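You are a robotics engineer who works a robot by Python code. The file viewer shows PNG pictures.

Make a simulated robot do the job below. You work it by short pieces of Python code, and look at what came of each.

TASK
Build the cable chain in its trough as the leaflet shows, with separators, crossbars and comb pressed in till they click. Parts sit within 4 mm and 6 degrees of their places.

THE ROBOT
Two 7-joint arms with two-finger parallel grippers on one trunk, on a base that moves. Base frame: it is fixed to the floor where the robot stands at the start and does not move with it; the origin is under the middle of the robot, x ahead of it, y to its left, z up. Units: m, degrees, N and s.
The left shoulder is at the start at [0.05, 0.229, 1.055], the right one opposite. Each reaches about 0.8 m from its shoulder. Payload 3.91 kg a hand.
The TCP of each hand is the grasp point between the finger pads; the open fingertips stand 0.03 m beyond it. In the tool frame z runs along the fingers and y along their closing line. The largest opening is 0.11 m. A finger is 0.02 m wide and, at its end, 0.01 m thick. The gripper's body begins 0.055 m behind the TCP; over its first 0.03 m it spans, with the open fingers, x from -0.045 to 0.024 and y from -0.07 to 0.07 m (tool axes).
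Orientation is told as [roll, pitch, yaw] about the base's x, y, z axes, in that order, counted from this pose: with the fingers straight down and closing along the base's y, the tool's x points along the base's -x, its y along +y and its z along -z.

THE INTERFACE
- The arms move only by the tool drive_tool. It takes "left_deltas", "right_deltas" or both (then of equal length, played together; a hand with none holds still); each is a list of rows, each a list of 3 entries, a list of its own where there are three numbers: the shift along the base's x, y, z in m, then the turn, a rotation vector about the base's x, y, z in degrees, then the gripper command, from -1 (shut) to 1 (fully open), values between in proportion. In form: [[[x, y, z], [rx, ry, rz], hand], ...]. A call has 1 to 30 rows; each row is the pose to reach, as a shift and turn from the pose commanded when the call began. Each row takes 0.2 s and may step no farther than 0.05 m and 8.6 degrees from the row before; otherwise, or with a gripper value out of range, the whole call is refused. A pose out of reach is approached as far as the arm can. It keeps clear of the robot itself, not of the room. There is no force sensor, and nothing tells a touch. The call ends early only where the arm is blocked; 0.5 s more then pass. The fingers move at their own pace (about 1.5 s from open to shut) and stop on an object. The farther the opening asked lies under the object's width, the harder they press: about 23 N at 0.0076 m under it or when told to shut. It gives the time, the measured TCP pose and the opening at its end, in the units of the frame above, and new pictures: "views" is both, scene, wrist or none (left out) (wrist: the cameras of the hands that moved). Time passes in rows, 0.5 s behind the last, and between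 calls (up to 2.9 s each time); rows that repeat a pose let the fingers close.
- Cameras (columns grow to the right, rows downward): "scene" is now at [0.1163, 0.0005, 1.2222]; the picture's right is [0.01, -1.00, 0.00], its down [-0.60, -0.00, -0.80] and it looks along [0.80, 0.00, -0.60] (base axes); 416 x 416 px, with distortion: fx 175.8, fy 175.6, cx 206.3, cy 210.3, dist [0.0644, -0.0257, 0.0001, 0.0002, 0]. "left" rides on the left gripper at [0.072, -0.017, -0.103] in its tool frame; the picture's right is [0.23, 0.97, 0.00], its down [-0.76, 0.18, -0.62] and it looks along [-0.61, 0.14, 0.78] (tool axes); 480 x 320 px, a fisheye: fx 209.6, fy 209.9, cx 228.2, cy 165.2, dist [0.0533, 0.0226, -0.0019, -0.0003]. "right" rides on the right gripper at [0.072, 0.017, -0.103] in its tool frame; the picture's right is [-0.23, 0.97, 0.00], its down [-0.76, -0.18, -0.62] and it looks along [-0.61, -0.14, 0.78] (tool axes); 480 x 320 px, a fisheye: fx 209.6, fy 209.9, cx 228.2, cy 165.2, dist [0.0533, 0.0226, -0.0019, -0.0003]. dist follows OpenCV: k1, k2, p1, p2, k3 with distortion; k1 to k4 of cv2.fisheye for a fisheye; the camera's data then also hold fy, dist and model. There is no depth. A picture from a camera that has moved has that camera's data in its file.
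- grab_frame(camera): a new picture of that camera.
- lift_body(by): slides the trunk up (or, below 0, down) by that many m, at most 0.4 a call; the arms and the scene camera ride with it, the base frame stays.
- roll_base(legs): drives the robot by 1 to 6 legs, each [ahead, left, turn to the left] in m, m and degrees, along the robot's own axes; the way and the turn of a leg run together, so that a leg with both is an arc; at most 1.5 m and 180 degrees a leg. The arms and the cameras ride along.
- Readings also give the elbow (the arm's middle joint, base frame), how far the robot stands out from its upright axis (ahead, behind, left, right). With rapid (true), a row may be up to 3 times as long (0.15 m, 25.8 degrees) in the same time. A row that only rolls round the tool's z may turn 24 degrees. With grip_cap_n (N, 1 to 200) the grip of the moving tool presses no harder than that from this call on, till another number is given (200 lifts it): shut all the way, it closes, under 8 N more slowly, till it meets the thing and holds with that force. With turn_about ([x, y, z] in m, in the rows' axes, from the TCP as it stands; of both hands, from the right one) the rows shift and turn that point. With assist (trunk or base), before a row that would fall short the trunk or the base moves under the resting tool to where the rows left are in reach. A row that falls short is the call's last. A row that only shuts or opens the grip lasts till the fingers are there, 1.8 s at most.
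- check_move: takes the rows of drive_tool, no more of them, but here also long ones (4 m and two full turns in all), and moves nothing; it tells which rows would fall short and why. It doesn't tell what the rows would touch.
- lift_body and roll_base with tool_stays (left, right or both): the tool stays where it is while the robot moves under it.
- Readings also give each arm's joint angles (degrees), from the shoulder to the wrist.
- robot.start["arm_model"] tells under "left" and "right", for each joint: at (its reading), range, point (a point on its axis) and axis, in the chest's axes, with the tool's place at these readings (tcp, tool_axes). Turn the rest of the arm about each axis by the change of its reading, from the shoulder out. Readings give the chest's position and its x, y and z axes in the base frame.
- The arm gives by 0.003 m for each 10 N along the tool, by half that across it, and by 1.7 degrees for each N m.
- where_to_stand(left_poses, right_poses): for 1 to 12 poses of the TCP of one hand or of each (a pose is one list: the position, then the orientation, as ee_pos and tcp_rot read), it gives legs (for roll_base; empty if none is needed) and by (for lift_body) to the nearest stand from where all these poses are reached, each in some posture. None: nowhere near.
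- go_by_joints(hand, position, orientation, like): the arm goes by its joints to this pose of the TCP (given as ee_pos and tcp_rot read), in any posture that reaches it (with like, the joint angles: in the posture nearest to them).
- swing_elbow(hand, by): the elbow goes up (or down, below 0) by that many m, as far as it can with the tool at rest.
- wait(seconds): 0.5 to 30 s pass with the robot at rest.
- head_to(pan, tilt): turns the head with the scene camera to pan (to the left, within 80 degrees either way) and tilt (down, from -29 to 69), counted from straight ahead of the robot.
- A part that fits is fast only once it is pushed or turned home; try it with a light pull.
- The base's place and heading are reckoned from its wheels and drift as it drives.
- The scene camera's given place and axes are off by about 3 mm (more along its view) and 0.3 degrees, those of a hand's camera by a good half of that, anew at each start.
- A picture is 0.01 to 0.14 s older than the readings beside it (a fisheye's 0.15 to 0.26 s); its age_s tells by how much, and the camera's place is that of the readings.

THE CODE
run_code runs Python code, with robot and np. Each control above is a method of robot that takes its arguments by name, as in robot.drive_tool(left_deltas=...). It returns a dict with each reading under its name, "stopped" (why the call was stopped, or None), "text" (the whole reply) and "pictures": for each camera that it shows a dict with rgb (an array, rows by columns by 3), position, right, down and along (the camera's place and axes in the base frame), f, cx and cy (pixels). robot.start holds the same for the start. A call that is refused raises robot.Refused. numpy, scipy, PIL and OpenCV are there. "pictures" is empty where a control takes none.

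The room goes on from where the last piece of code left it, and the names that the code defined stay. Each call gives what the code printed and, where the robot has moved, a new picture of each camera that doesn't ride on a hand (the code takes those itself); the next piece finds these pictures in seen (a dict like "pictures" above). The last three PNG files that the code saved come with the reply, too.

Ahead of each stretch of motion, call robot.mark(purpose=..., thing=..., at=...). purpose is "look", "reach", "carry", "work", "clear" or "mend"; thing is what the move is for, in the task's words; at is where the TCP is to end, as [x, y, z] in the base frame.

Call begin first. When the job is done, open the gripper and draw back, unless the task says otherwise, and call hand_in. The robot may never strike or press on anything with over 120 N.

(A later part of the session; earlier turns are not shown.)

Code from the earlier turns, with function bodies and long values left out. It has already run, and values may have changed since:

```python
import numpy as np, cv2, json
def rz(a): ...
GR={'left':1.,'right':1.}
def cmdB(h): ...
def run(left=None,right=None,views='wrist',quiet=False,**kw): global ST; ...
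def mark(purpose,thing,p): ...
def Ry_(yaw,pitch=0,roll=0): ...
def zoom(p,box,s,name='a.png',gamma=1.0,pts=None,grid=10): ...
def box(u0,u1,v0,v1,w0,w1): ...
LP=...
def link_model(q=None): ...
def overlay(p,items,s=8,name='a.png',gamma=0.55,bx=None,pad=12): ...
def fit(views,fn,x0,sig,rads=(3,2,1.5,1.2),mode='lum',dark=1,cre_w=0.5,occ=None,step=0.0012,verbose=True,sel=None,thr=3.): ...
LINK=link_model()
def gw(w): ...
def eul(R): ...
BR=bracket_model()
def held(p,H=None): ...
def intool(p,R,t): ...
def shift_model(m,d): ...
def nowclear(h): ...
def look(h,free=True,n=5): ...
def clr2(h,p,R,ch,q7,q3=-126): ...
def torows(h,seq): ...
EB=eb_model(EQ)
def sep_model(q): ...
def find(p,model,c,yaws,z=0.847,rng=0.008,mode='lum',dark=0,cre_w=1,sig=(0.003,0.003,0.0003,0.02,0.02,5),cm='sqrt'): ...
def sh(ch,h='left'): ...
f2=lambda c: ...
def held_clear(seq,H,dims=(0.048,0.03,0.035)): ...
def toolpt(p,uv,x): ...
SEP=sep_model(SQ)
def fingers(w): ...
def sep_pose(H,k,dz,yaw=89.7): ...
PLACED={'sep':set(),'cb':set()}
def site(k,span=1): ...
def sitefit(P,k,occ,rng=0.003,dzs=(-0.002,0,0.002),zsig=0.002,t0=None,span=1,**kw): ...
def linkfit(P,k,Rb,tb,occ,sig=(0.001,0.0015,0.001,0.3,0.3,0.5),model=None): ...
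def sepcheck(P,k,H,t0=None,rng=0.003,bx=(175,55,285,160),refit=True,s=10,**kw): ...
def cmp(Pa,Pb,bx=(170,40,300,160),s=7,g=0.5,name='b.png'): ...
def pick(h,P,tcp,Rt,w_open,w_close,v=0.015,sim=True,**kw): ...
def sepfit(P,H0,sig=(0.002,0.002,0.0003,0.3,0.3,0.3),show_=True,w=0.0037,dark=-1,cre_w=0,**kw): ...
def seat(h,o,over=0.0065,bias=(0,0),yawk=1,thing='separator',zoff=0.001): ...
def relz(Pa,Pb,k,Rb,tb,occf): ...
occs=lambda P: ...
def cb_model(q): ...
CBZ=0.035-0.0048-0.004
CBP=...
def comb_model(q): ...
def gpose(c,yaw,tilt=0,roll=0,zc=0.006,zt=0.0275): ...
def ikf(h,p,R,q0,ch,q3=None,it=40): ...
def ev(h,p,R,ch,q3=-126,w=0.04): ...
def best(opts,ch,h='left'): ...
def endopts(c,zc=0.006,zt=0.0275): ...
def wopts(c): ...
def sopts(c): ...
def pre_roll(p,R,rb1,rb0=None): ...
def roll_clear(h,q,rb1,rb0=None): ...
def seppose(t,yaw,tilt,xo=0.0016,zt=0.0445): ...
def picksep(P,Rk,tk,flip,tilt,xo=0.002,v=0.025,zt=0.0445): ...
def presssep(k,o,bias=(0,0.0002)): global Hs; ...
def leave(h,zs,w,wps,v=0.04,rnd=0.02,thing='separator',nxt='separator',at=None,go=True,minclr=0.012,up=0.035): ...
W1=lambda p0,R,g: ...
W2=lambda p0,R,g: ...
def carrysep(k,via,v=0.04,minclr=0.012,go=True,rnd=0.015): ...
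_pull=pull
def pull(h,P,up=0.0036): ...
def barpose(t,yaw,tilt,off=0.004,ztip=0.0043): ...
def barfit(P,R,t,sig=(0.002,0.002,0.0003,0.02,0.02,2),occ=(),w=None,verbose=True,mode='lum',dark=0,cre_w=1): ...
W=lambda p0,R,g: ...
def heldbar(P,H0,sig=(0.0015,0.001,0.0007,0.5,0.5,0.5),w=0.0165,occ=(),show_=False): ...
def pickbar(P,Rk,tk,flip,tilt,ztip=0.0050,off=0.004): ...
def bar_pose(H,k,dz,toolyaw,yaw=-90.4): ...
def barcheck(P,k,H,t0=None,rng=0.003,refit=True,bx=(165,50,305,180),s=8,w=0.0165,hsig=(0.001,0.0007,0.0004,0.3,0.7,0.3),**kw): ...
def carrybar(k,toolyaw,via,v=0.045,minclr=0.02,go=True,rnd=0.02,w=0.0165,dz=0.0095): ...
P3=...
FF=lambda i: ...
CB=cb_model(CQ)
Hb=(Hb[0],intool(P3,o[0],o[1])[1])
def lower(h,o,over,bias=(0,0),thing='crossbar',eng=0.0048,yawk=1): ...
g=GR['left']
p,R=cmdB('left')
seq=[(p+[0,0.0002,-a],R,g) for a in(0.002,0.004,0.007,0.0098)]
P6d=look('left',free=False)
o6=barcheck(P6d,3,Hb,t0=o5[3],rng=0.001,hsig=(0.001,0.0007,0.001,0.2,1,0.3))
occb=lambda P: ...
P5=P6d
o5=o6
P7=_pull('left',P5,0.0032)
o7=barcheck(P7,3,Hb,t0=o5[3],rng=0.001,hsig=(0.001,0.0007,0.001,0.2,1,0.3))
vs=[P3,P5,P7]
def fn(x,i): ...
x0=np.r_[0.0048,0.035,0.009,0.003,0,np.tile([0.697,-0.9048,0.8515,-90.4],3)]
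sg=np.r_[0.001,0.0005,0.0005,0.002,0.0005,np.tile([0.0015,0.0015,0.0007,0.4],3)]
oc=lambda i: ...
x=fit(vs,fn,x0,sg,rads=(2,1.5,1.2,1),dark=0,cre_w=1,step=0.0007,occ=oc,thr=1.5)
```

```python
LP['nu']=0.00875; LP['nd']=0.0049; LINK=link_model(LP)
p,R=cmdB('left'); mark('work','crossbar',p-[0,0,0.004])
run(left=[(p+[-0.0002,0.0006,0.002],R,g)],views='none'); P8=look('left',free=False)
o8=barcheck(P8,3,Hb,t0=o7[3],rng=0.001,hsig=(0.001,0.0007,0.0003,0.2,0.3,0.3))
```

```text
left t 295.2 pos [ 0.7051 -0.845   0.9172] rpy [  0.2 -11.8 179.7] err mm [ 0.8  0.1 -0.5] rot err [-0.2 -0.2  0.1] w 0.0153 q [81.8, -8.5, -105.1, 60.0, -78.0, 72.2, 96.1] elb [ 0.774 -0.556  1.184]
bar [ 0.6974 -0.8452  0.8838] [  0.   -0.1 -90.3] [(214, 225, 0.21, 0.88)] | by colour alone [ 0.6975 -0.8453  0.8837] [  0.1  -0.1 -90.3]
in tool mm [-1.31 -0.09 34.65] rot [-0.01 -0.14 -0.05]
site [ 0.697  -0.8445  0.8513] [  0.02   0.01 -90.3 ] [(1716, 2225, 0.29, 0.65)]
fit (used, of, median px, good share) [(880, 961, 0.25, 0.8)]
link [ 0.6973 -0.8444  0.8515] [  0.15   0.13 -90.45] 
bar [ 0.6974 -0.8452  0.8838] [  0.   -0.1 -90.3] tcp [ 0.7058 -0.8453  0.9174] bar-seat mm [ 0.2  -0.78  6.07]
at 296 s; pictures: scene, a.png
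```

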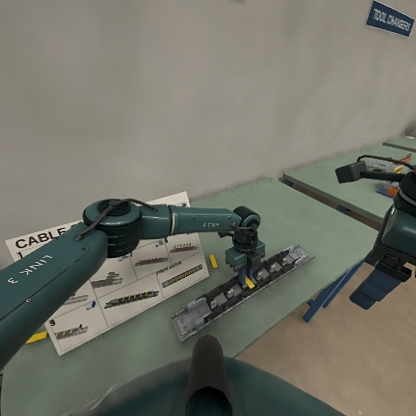

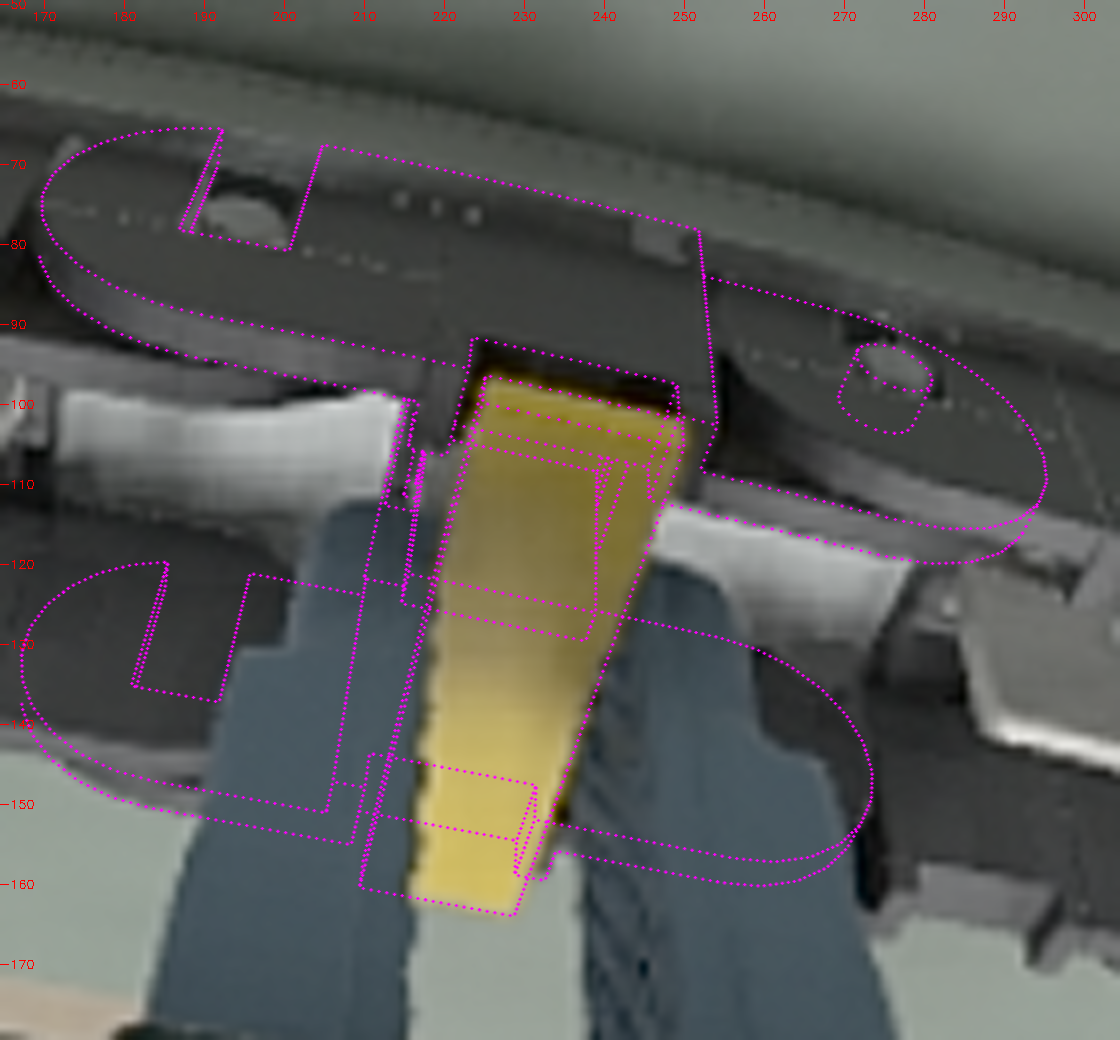

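```python
p,R=cmdB('left')
run(left=[(p+[-0.0002,0.0001,-a],R,g) for a in(0.0015,0.003,0.004)],views='none'); P9=look('left',free=False); print('force',(P9['tcp'][2]-cmdB('left')[0][2])/0.0003)
o9=barcheck(P9,3,Hb,t0=o7[3],rng=0.001,hsig=(0.001,0.0007,0.0003,0.2,0.3,0.3))
```

```text
left t 297.1 pos [ 0.7031 -0.8446  0.914 ] rpy [  0.2 -11.8 179.7] err mm [-1.1  0.3  0.3] rot err [-0.2 -0.2  0.1] w 0.0153 q [81.4, -8.5, -105.3, 60.2, -78.3, 71.7, 96.3] elb [ 0.774 -0.56   1.187]
force -1.6191387039539893
bar [ 0.6959 -0.8454  0.8795] [  0.1  -0.3 -90.4] [(216, 226, 0.19, 0.89)] | by colour alone [ 0.696  -0.8455  0.8795] [  0.2  -0.2 -90.3]
in tool mm [-1.34 -0.05 34.69] rot [-0.   -0.13  0.03]
site [ 0.6971 -0.845   0.8513] [  0.04   0.   -90.35] [(1818, 2216, 0.29, 0.69)]
fit (used, of, median px, good share) [(901, 979, 0.27, 0.78)]
link [ 0.6969 -0.845   0.851 ] [  0.16   0.14 -90.43] 
bar [ 0.6959 -0.8454  0.8795] [  0.1  -0.3 -90.4] tcp [ 0.7042 -0.8453  0.9132] bar-seat mm [-0.96 -0.25  2.32]
at 298 s; pictures: scene, a.png
```

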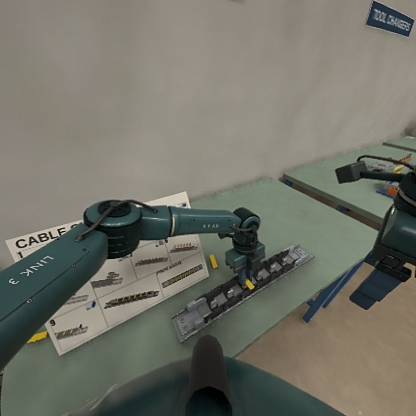

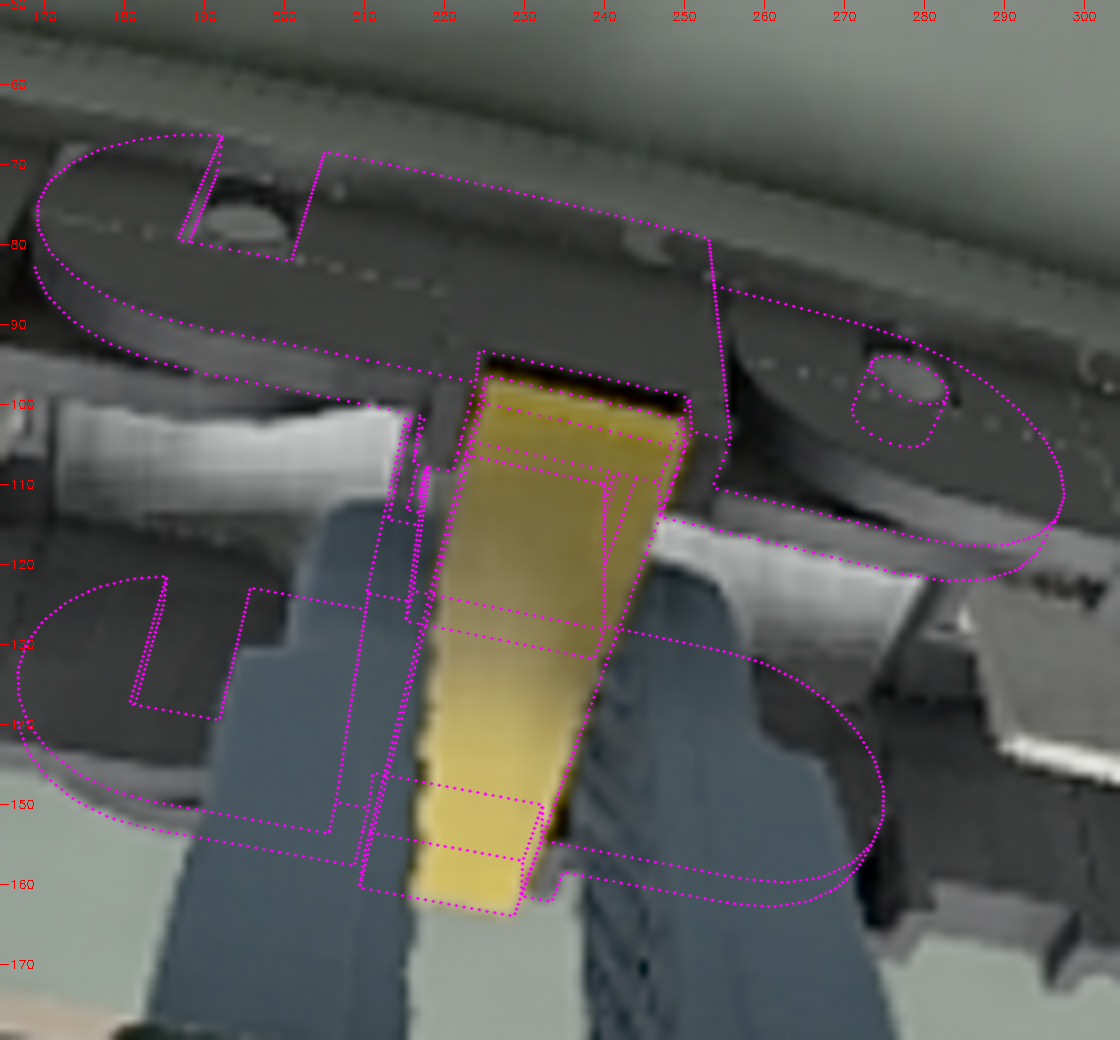

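```python
p,R=cmdB('left')
run(left=[(p+[0.0002,0,-a],R,g) for a in(0.003,0.006,0.009,0.0115,0.0135)],views='none'); P10=look('left',free=False); print('force',(P10['tcp'][2]-cmdB('left')[0][2])/0.0003)
o10=barcheck(P10,3,Hb,t0=o7[3],rng=0.001,hsig=(0.001,0.0007,0.0015,0.2,1,0.3)); cmp(P5,P10,(165,50,305,180),s=6)
```

```text
left t 298.8 pos [ 0.7043 -0.8449  0.9135] rpy [  0.4 -12.1 179.7] err mm [-0.   0.  13.3] rot err [-0.4  0.1  0.1] w 0.0153 q [81.0, -8.7, -105.1, 59.2, -78.0, 71.8, 95.4] elb [ 0.776 -0.555  1.182]
force 41.586287390824225
bar [ 0.6959 -0.8458  0.8791] [ -0.3  -0.4 -90.3] [(215, 225, 0.19, 0.88)] | by colour alone [ 0.6962 -0.8459  0.8793] [ -0.1  -0.4 -90.2]
in tool mm [-1.3  -0.08 34.57] rot [-0.  -0.2 -0. ]
site [ 0.697  -0.8454  0.8512] [  0.03   0.   -90.3 ] [(1803, 2199, 0.32, 0.69)]
fit (used, of, median px, good share) [(872, 968, 0.3, 0.76)]
link [ 0.6966 -0.8454  0.8505] [  0.23   0.23 -90.41] 
bar [ 0.6959 -0.8458  0.8791] [ -0.3  -0.4 -90.3] tcp [ 0.7044 -0.8457  0.9127] bar-seat mm [-0.6  -0.23  2.44]
at 299 s; pictures: scene, a.png, b.png
```

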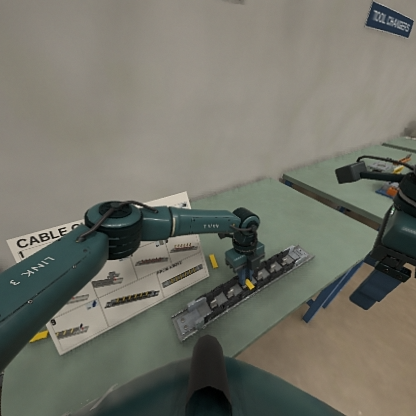

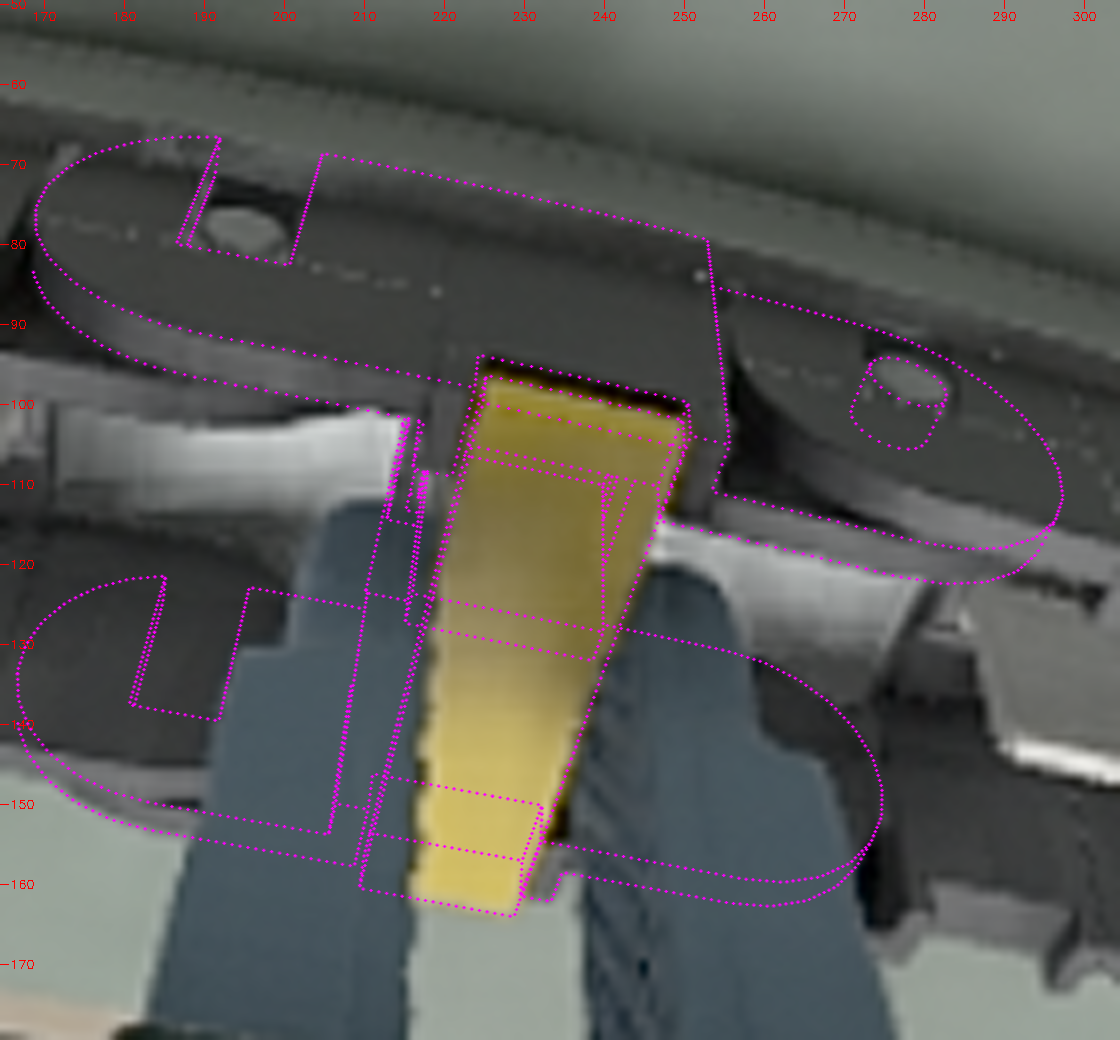

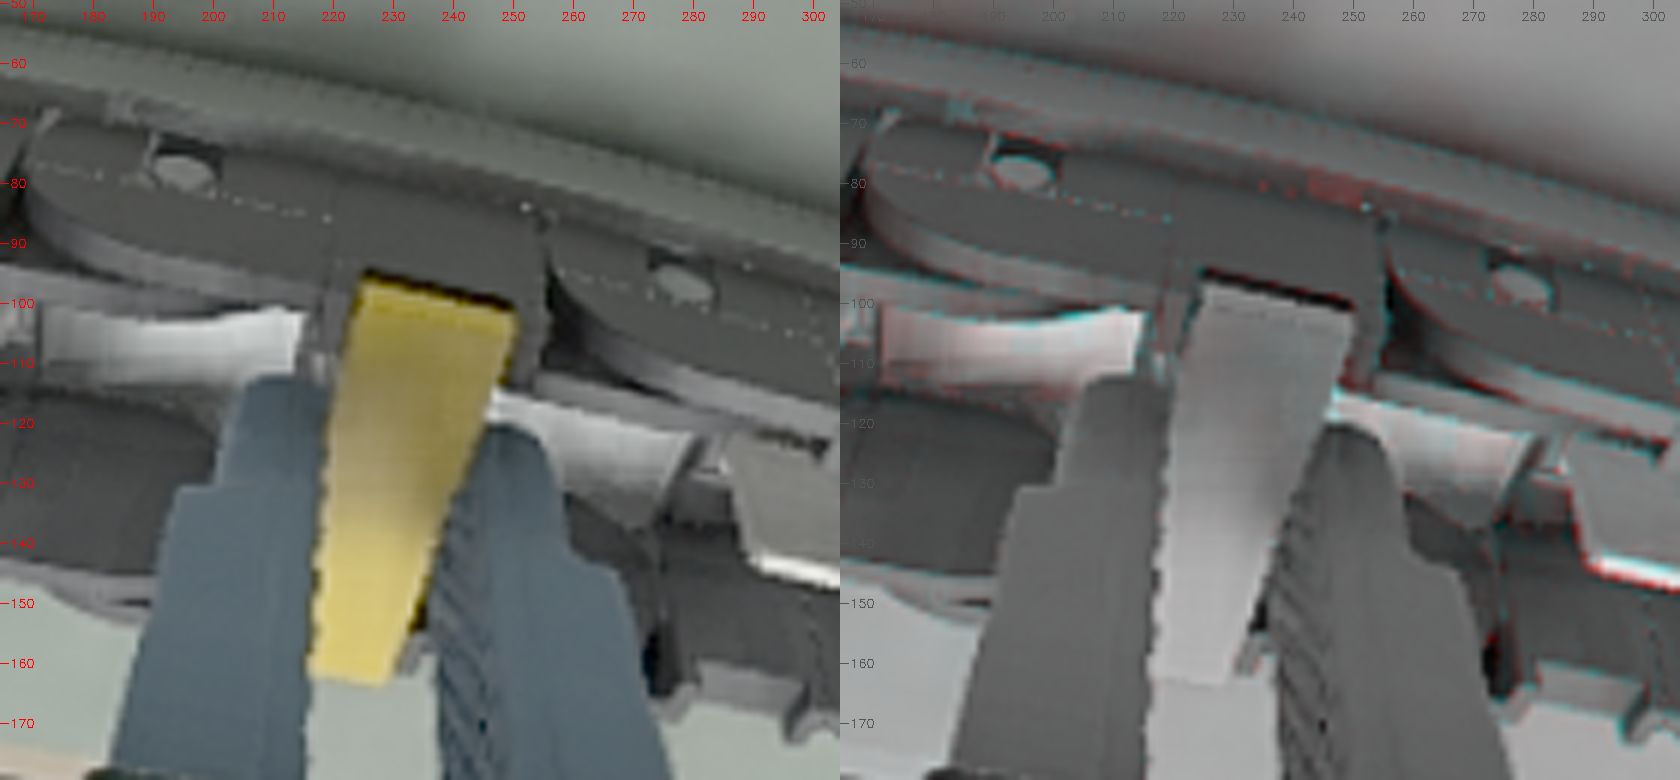

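```python
p,R=cmdB('left'); z=P10['tcp'][2]
run(left=[(np.r_[p[:2],zz],R,g) for zz in(p[2]+0.004,p[2]+0.009,z+0.0005,z+0.0025)],views='none'); P11=look('left',free=False)
relz(P10,P11,3,o10[2],o10[3],occb); cmp(P10,P11,(165,50,305,180),s=6)
```

```text
left t 300.4 pos [ 0.7053 -0.844   0.9136] rpy [  0.2 -11.9 179.6] err mm [ 0.9  1.  -1.6] rot err [-0.2 -0.1 -0. ] w 0.0153 q [81.5, -8.3, -105.3, 60.5, -78.3, 71.8, 96.3] elb [ 0.777 -0.558  1.181]
tool rose 0.7 | moved against the tool (mm): [(3, array([ 0. , -0.5, -0.4])), (2, array([-0.3, -0.8, -0.8])), (4, array([-0.1, -0.6, -0.1]))]
at 301 s; pictures: scene, b.png
```

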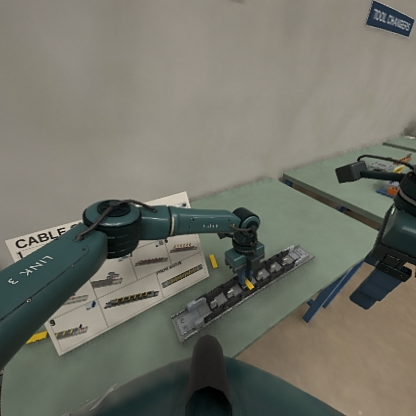

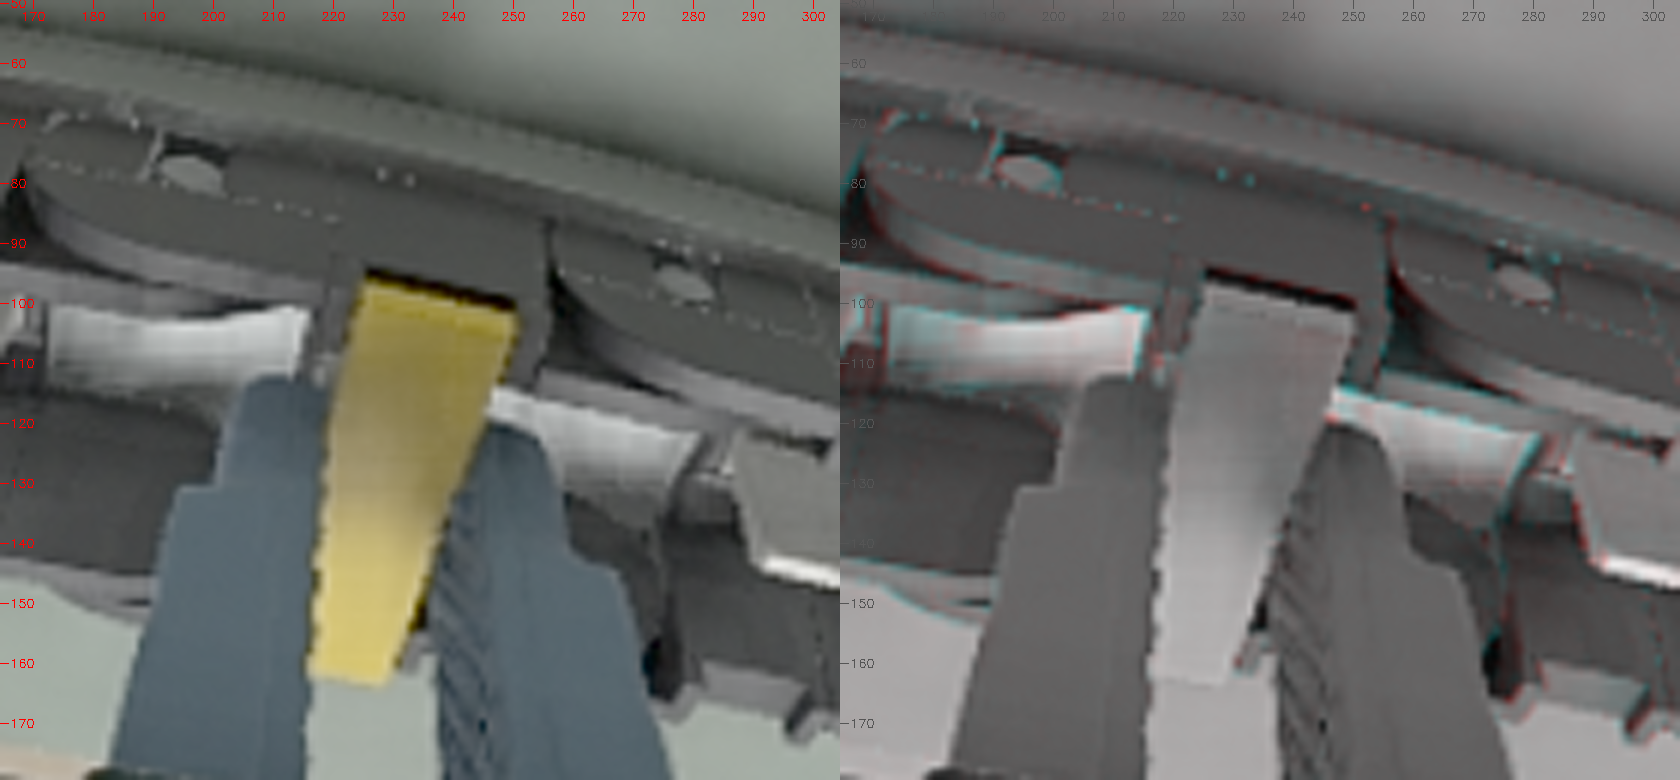

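```python
p,R=cmdB('left'); mark('mend','crossbar',p)
run(left=[(p,R,gw(0.024))],views='none'); P12=look('left',free=False)
o12=barcheck(P12,3,Hb,t0=o10[3],rng=0.001,hsig=(0.001,0.001,0.002,1,2,1),w=0.0245); cmp(P11,P12,(190,80,280,175),s=9)
```

```text
left t 301.5 pos [ 0.7055 -0.8439  0.9136] rpy [  0.2 -11.9 179.6] err mm [ 1.2  1.1 -1.6] rot err [-0.2 -0.1 -0. ] w 0.0239 q [81.5, -8.3, -105.3, 60.4, -78.3, 71.8, 96.3] elb [ 0.777 -0.558  1.181]
bar [ 0.6966 -0.8444  0.8785] [  0.4  -0.9 -90.4] [(391, 399, 0.18, 0.92)] | by colour alone [ 0.6972 -0.8443  0.879 ] [  0.4  -0.1 -90.4]
in tool mm [-1.25  0.11 36.17] rot [-0.7   0.22  0.1 ]
site [ 0.6976 -0.8446  0.8513] [  0.03  -0.   -90.41] [(1815, 2215, 0.31, 0.69)]
fit (used, of, median px, good share) [(990, 1090, 0.33, 0.74)]
link [ 0.6976 -0.8444  0.8511] [  0.17   0.24 -90.59] 
bar [ 0.6966 -0.8444  0.8785] [  0.4  -0.9 -90.4] tcp [ 0.7053 -0.8442  0.9136] bar-seat mm [-0.92  0.2   1.22]
at 302 s; pictures: scene, a.png, b.png
```

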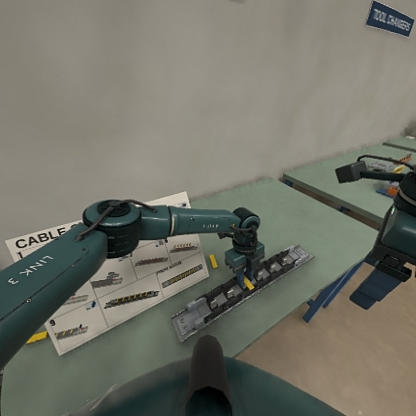

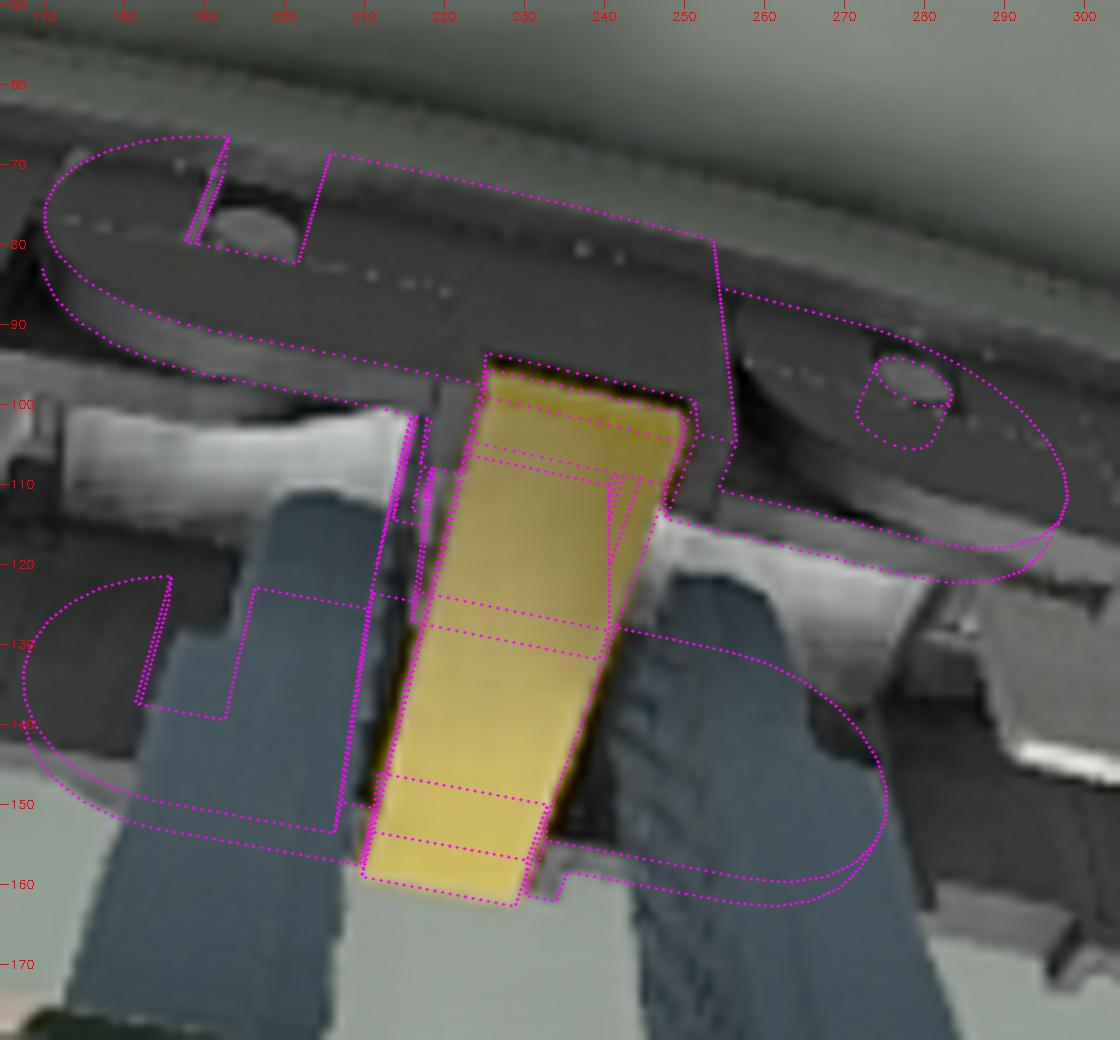

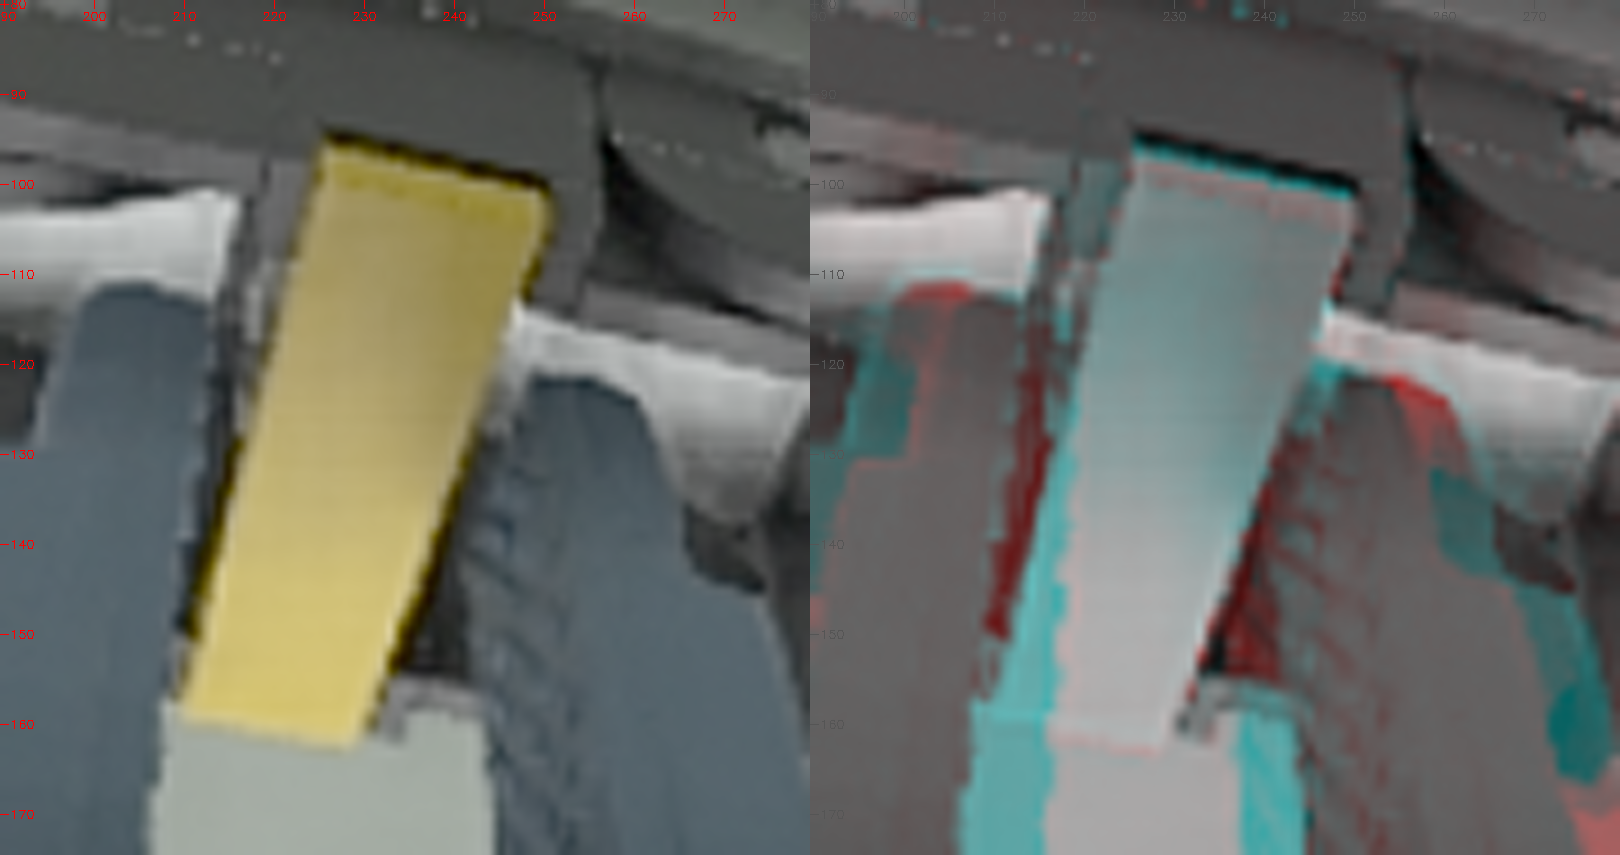

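```python
p,R=cmdB('left'); tipc=R@np.array([0.011,0,0.0305]); tb=o12[3]; ztop=o12[1][2]+0.0082
pc=np.array([tb[0]-0.0003,tb[1],ztop])-tipc+np.r_[(p-P12['tcp'])[:2]*0.5,0]; print(p,pc)
mark('work','crossbar',pc)
gs=gw(0.002)
seq=[(np.r_[p[:2],pc[2]+0.003],R,gw(0.024)),(np.r_[(p[:2]+pc[:2])/2,pc[2]+0.004],R,gw(0.012)),(pc+[0,0,0.004],R,gs),(pc+[0,0,0.002],R,gs),(pc+[0,0,-0.002],R,gs),(pc+[0,0,-0.006],R,gs),(pc+[0,0,-0.0095],R,gs)]
run(left=seq,views='none'); P13=look('left',free=False); print('force',(P13['tcp'][2]-cmdB('left')[0][2])/0.0003,'tip z',P13['tcp'][2]+tipc[2])
Hx=intool(P13,o12[0],o12[1]); o13=barcheck(P13,3,Hx,t0=o10[3],rng=0.001,hsig=(0.001,0.001,0.002,0.5,0.5,0.5),w=0.003); zoom(P13,(195,60,285,165),10,'b.png',0.6)
```

```text
[ 0.7044 -0.845   0.9152] [ 0.6924 -0.8448  0.9188]
left t 303.7 pos [ 0.6994 -0.8449  0.9174] rpy [  0.4 -10.8 179.9] err mm [ 7.  -0.2  8.1] rot err [-0.4 -1.2  0.3] w 0.0155 q [82.0, -8.7, -105.5, 61.4, -79.0, 71.6, 98.1] elb [ 0.774 -0.559  1.188]
force 26.88486122939778 tip z 0.8852385993206865
bar [ 0.6958 -0.846   0.8768] [  0.3  -1.1 -90.3] [(141, 177, 0.2, 0.71)] | by colour alone [ 0.6959 -0.8458  0.8773] [  0.4  -1.  -90.4]
in tool mm [ 3.68  0.1  40.59] rot [-0.14 -0.06 -0.05]
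site [ 0.6952 -0.8455  0.8521] [  0.03   0.   -90.36] [(1918, 2439, 0.31, 0.66)]
fit (used, of, median px, good share) [(954, 1225, 0.26, 0.68)]
link [ 0.6951 -0.8454  0.8521] [  0.29   0.11 -90.58] 
bar [ 0.6958 -0.846   0.8768] [  0.3  -1.1 -90.3] tcp [ 0.6999 -0.8457  0.9174] bar-seat mm [ 0.81 -0.53 -1.47]
at 304 s; pictures: scene, a.png, b.png
```

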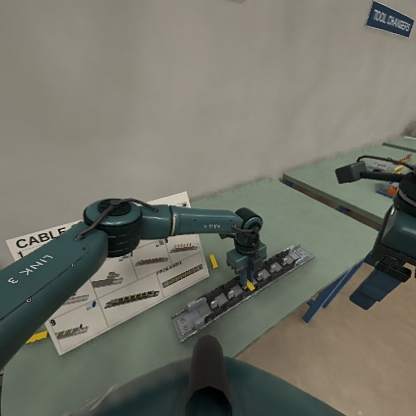

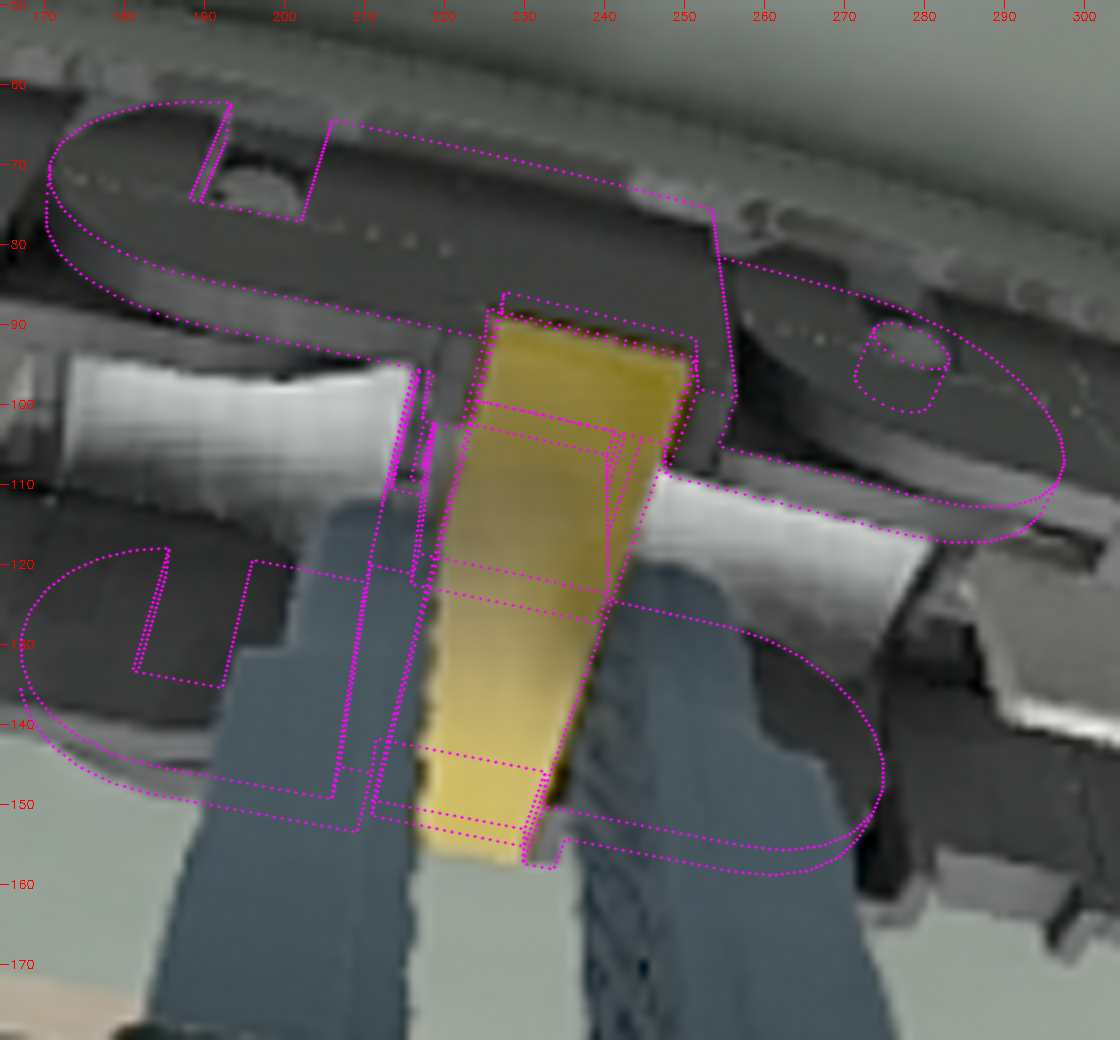

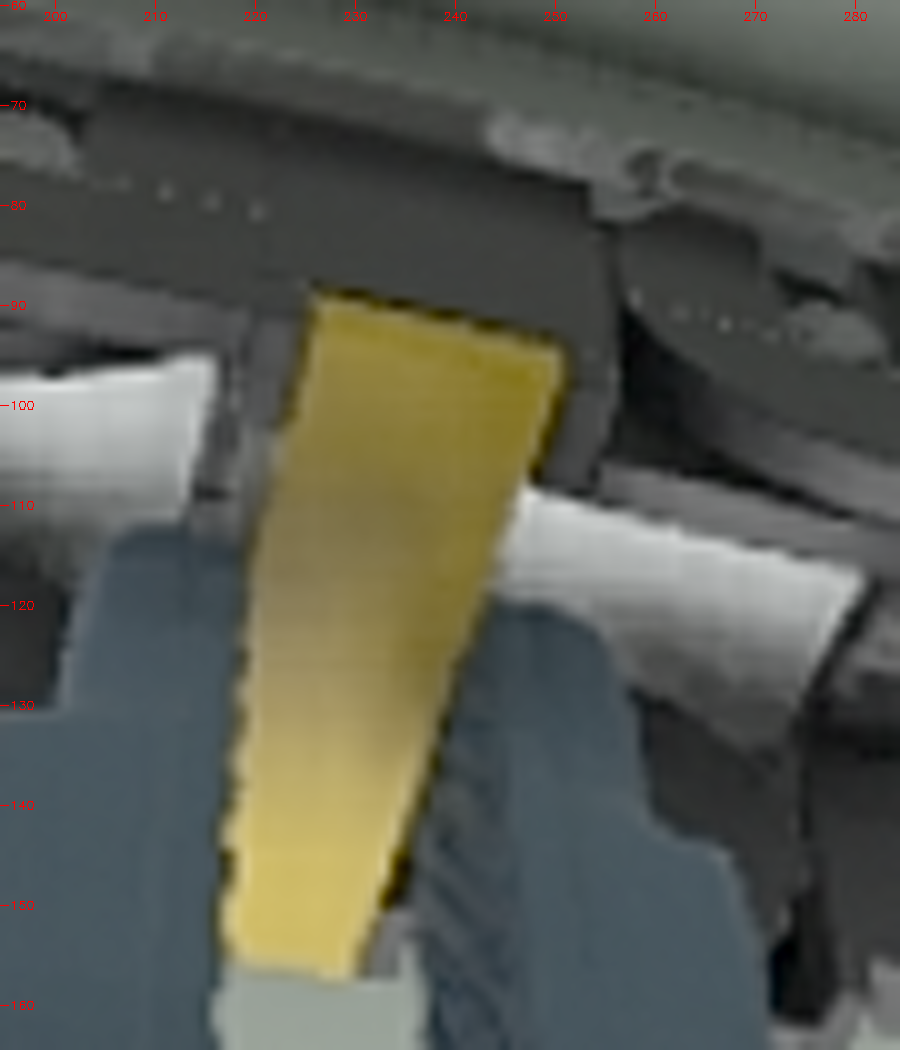

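```python
p,R=cmdB('left'); z=P13['tcp'][2]; g=GR['left']
seq=[(np.array([0.697,p[1],z-0.006]),R,g),(np.array([0.7005,p[1],z-0.003]),R,g),(np.array([0.701,p[1],z+0.001]),R,g),(np.array([0.701,p[1],z+0.0038]),R,g)]
run(left=seq,views='none'); P14=look('left',free=False)
Hb2=intool(P13,rz(-90.5),o13[3]+[0,0,CBZ])
occb2=lambda P:[(fingers(0.0165),P['R'],P['tcp']),(CB,*held(P,Hb2))]
relz(P13,P14,3,o13[2],o13[3],occb2); cmp(P13,P14,(165,50,305,180),s=6)
```

```text
left t 305.6 pos [ 0.7015 -0.8442  0.9192] rpy [  0.4 -11.7 179.7] err mm [ 0.5  0.5 -2. ] rot err [-0.4 -0.3  0.1] w 0.0154 q [82.1, -8.2, -105.0, 61.7, -78.3, 71.9, 97.5] elb [ 0.779 -0.56   1.189]
tool rose 2.3 | moved against the tool (mm): [(3, array([-0.1, -0.1, -0.1])), (2, array([-0.3, -0.2, -2.1])), (4, array([-0.2, -0.7, -1.9]))]
at 306 s; pictures: scene, b.png
```

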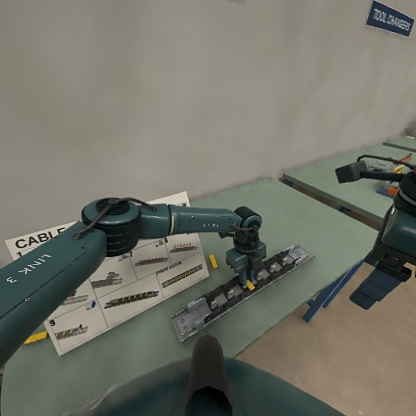

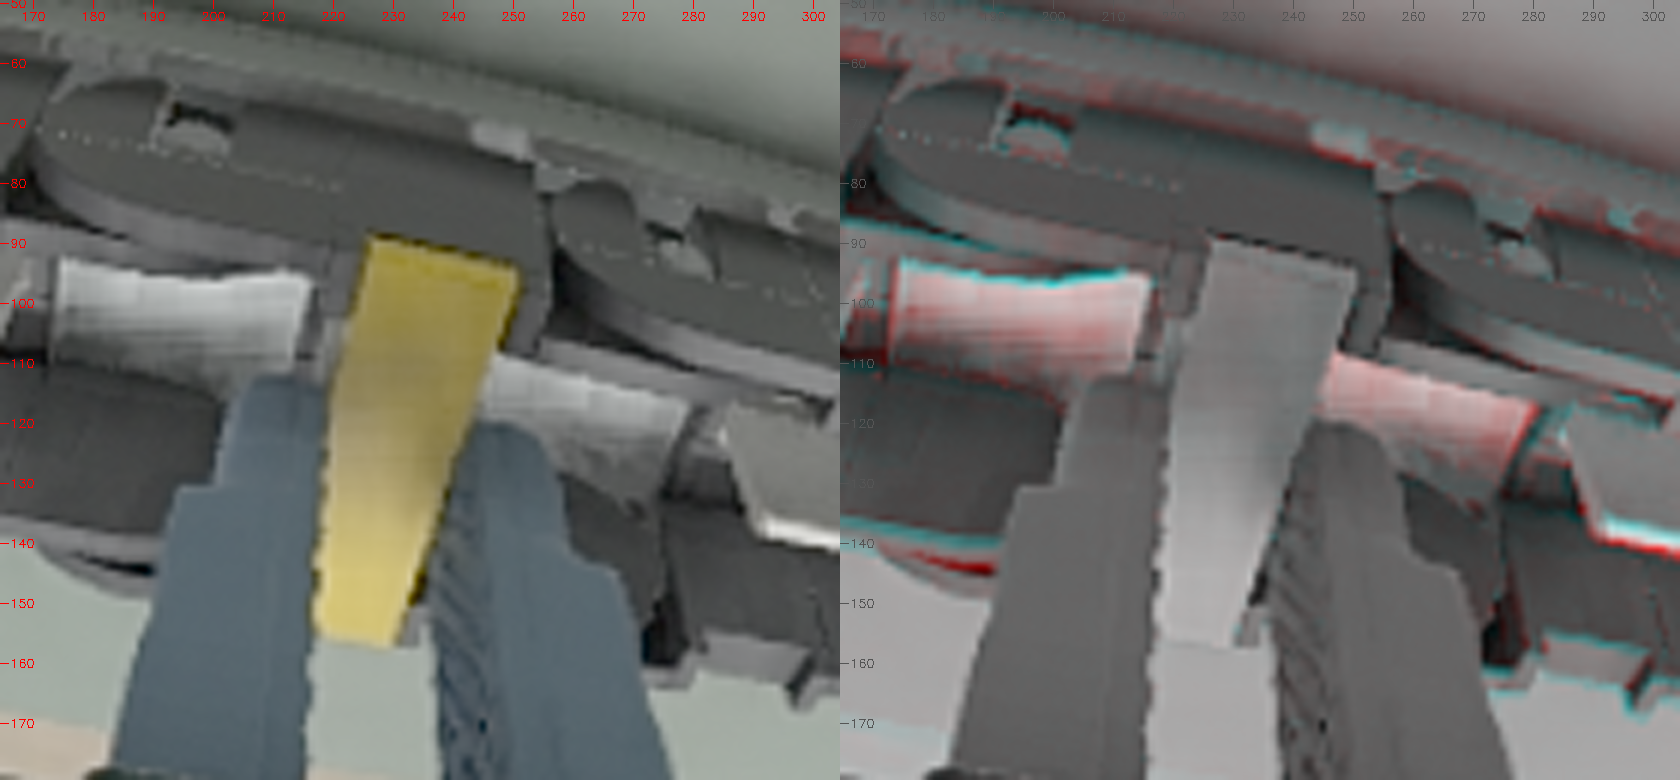

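```python
CQ=[0.0592,0.0162,0.0040,0.0050,0.0165,0.0034,0.012]; CB=cb_model(CQ); CBZ=0.02505; PLACED['cb'].add(3)
ZT=0.033
def fingers(w):
    M=[]
    for s in(1,-1):
        M.append(box(-0.010,0.0102,-0.0005+s*w/2,-0.0005+s*(w/2+0.0095),0.005,ZT)); M.append(box(-0.010,0.0102,-0.0005+s*w/2,-0.0005+s*(w/2+0.014),-0.055,0.005))
    return M
def barpose(t,yaw,tilt,off=0.004,ztip=0.0058):
    R=Ry_(yaw,tilt); xh=Ry_(yaw)[:,0]*(-np.sign(tilt) if tilt else 0)
    return np.array(t)+xh*off+[0,0,ztip]-R@np.array([0.0,-0.0002,ZT]),R
def site(k,span=1):
    M=[]
    for j in range(max(0,k-span),min(7,k+span)+1):
        m=BR if j==0 else (EB if j==7 else LINK); d=(j-k)*0.060
        M+=shift_model(m,[d,0,0])
        if j in PLACED['sep']: M+=shift_model(SEP,[d,0,0.0034])
        if j in PLACED['cb']: M+=shift_model(CB,[d,0,CBZ])
    return M
Rb,tb=sitefit(P14,3,[(fingers(0.0165),P14['R'],P14['tcp'])],0.001,t0=np.array([0.6967,-0.8447,0.853]),span=0); print(tb,eul(Rb),fit.q)
overlay(P14,[(site(3,0),Rb,tb)],s=8,bx=(165,50,305,180),gamma=0.6)
pg,Rg=barpose([*CBP['e'][:2],0.847],259.5,-12); ph=pg+[0,0,0.03]; print(pg)
W=lambda p0,R,g:[(p0+[0.0,0.04,0.06],Ry_(190,-12),g),(np.array([0.725,-0.60,0.975]),Ry_(230,-12),gw(0.03)),(np.array([0.772,-0.36,0.955]),Ry_(256,-12),gw(0.03)),(np.array([0.81,-0.275,0.945]),Rg,gw(0.03)),(ph+[-0.008,0,0.012],Rg,gw(0.03)),(ph,Rg,gw(0.03))]
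leave('left',P13['tcp'][2]+0.0005,0.026,W,at=pg,v=0.045,go=False,up=0.025)
```

```text
[ 0.6962 -0.8445  0.8541] [  0.0039   0.0038 -90.4909] [(595, 793, 0.29, 0.61)]
[ 0.8662 -0.2784  0.8851]
sim: rows 18 max ik err 0.0 | leaflet clr 0.017 finger row 14 | wall 0.312 elbow | end q [  96.  102. -121.  114.  -91.   61.  120.] elbow [ 0.666 -0.058  1.22 ]
[62, 62, 68, 69, 72, 75, 80, 81, 72, 62, 52, 42, 32, 19, 16, 29, 24, 28] q2 [-8, -3, 3, 11, 18, 25, 32, 40, 49, 60, 71, 83, 95, 104, 110, 111, 104, 102]
every row is in reach
at 306 s; pictures: scene, a.png
```

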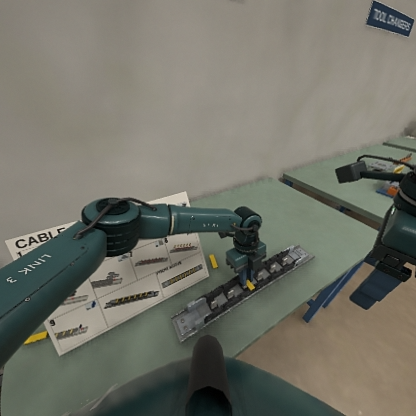

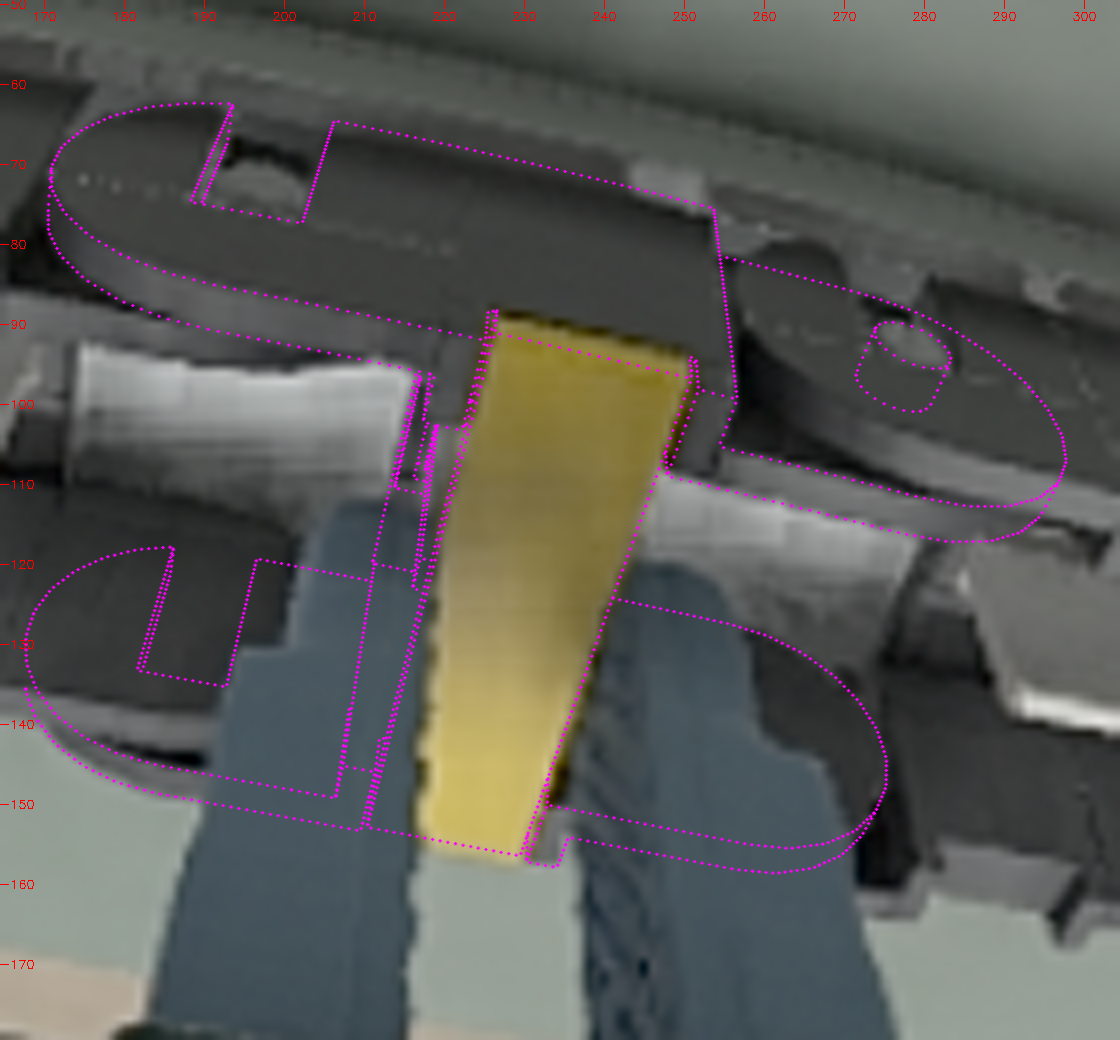

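```python
W=lambda p0,R,g:[(p0+[0.0,0.04,0.06],Ry_(190,-12),g),(np.array([0.725,-0.60,0.975]),Ry_(230,-12),gw(0.024)),(np.array([0.768,-0.36,0.957]),Ry_(256,-12),gw(0.024)),(np.array([0.80,-0.275,0.948]),Rg,gw(0.026)),(ph+[-0.008,0,0.012],Rg,gw(0.03)),(ph,Rg,gw(0.03))]
ok=leave('left',P13['tcp'][2]+0.0005,0.024,W,at=pg,v=0.045,up=0.025,thing='crossbar',nxt='crossbar',minclr=0.02)
if ok:
    P1=look('left'); Rk,tk=find(P1,CB,CBP['e'][:2],[-14,-11,-8],rng=0.006,mode='yel',cre_w=0); Rk,tk=barfit(P1,Rk,tk)
    overlay(P1,[(CB,Rk,tk)],s=8,bx=(170,50,290,160),gamma=0.7,name='a.png')
```

```text
sim: rows 18 max ik err 0.0 | leaflet clr 0.024 body row 16 | wall 0.312 elbow | end q [  96.  102. -121.  114.  -91.   61.  120.] elbow [ 0.666 -0.058  1.22 ]
[62, 62, 68, 69, 72, 75, 80, 83, 74, 65, 55, 46, 37, 25, 27, 31, 23, 28] q2 [-8, -3, 4, 11, 18, 25, 33, 41, 50, 61, 72, 85, 97, 106, 113, 112, 104, 102]
every row is in reach
left t 311.1 pos [ 0.8688 -0.2781  0.914 ] rpy [  -0.1  -12.1 -100.6] err mm [ 2.6  0.2 -1.1] rot err [-0.1  0.1 -0.1] w 0.0297 q [99.0, 102.1, -123.8, 112.7, -90.5, 61.8, 118.3] elb [ 0.664 -0.061  1.219]
clear now 0.032 body wall 0.309 body
found [ 0.8633 -0.2918  0.847 ] -11.1 [(199, 199, 0.12, 0.97)]
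bar [ 0.8633 -0.2912  0.847 ] [  0.    0.  -11.1] [(378, 399, 0.15, 0.93)] | by colour alone [ 0.8633 -0.2918  0.8469] [  0.    0.  -11.1]
at 312 s; pictures: scene, a.png
```

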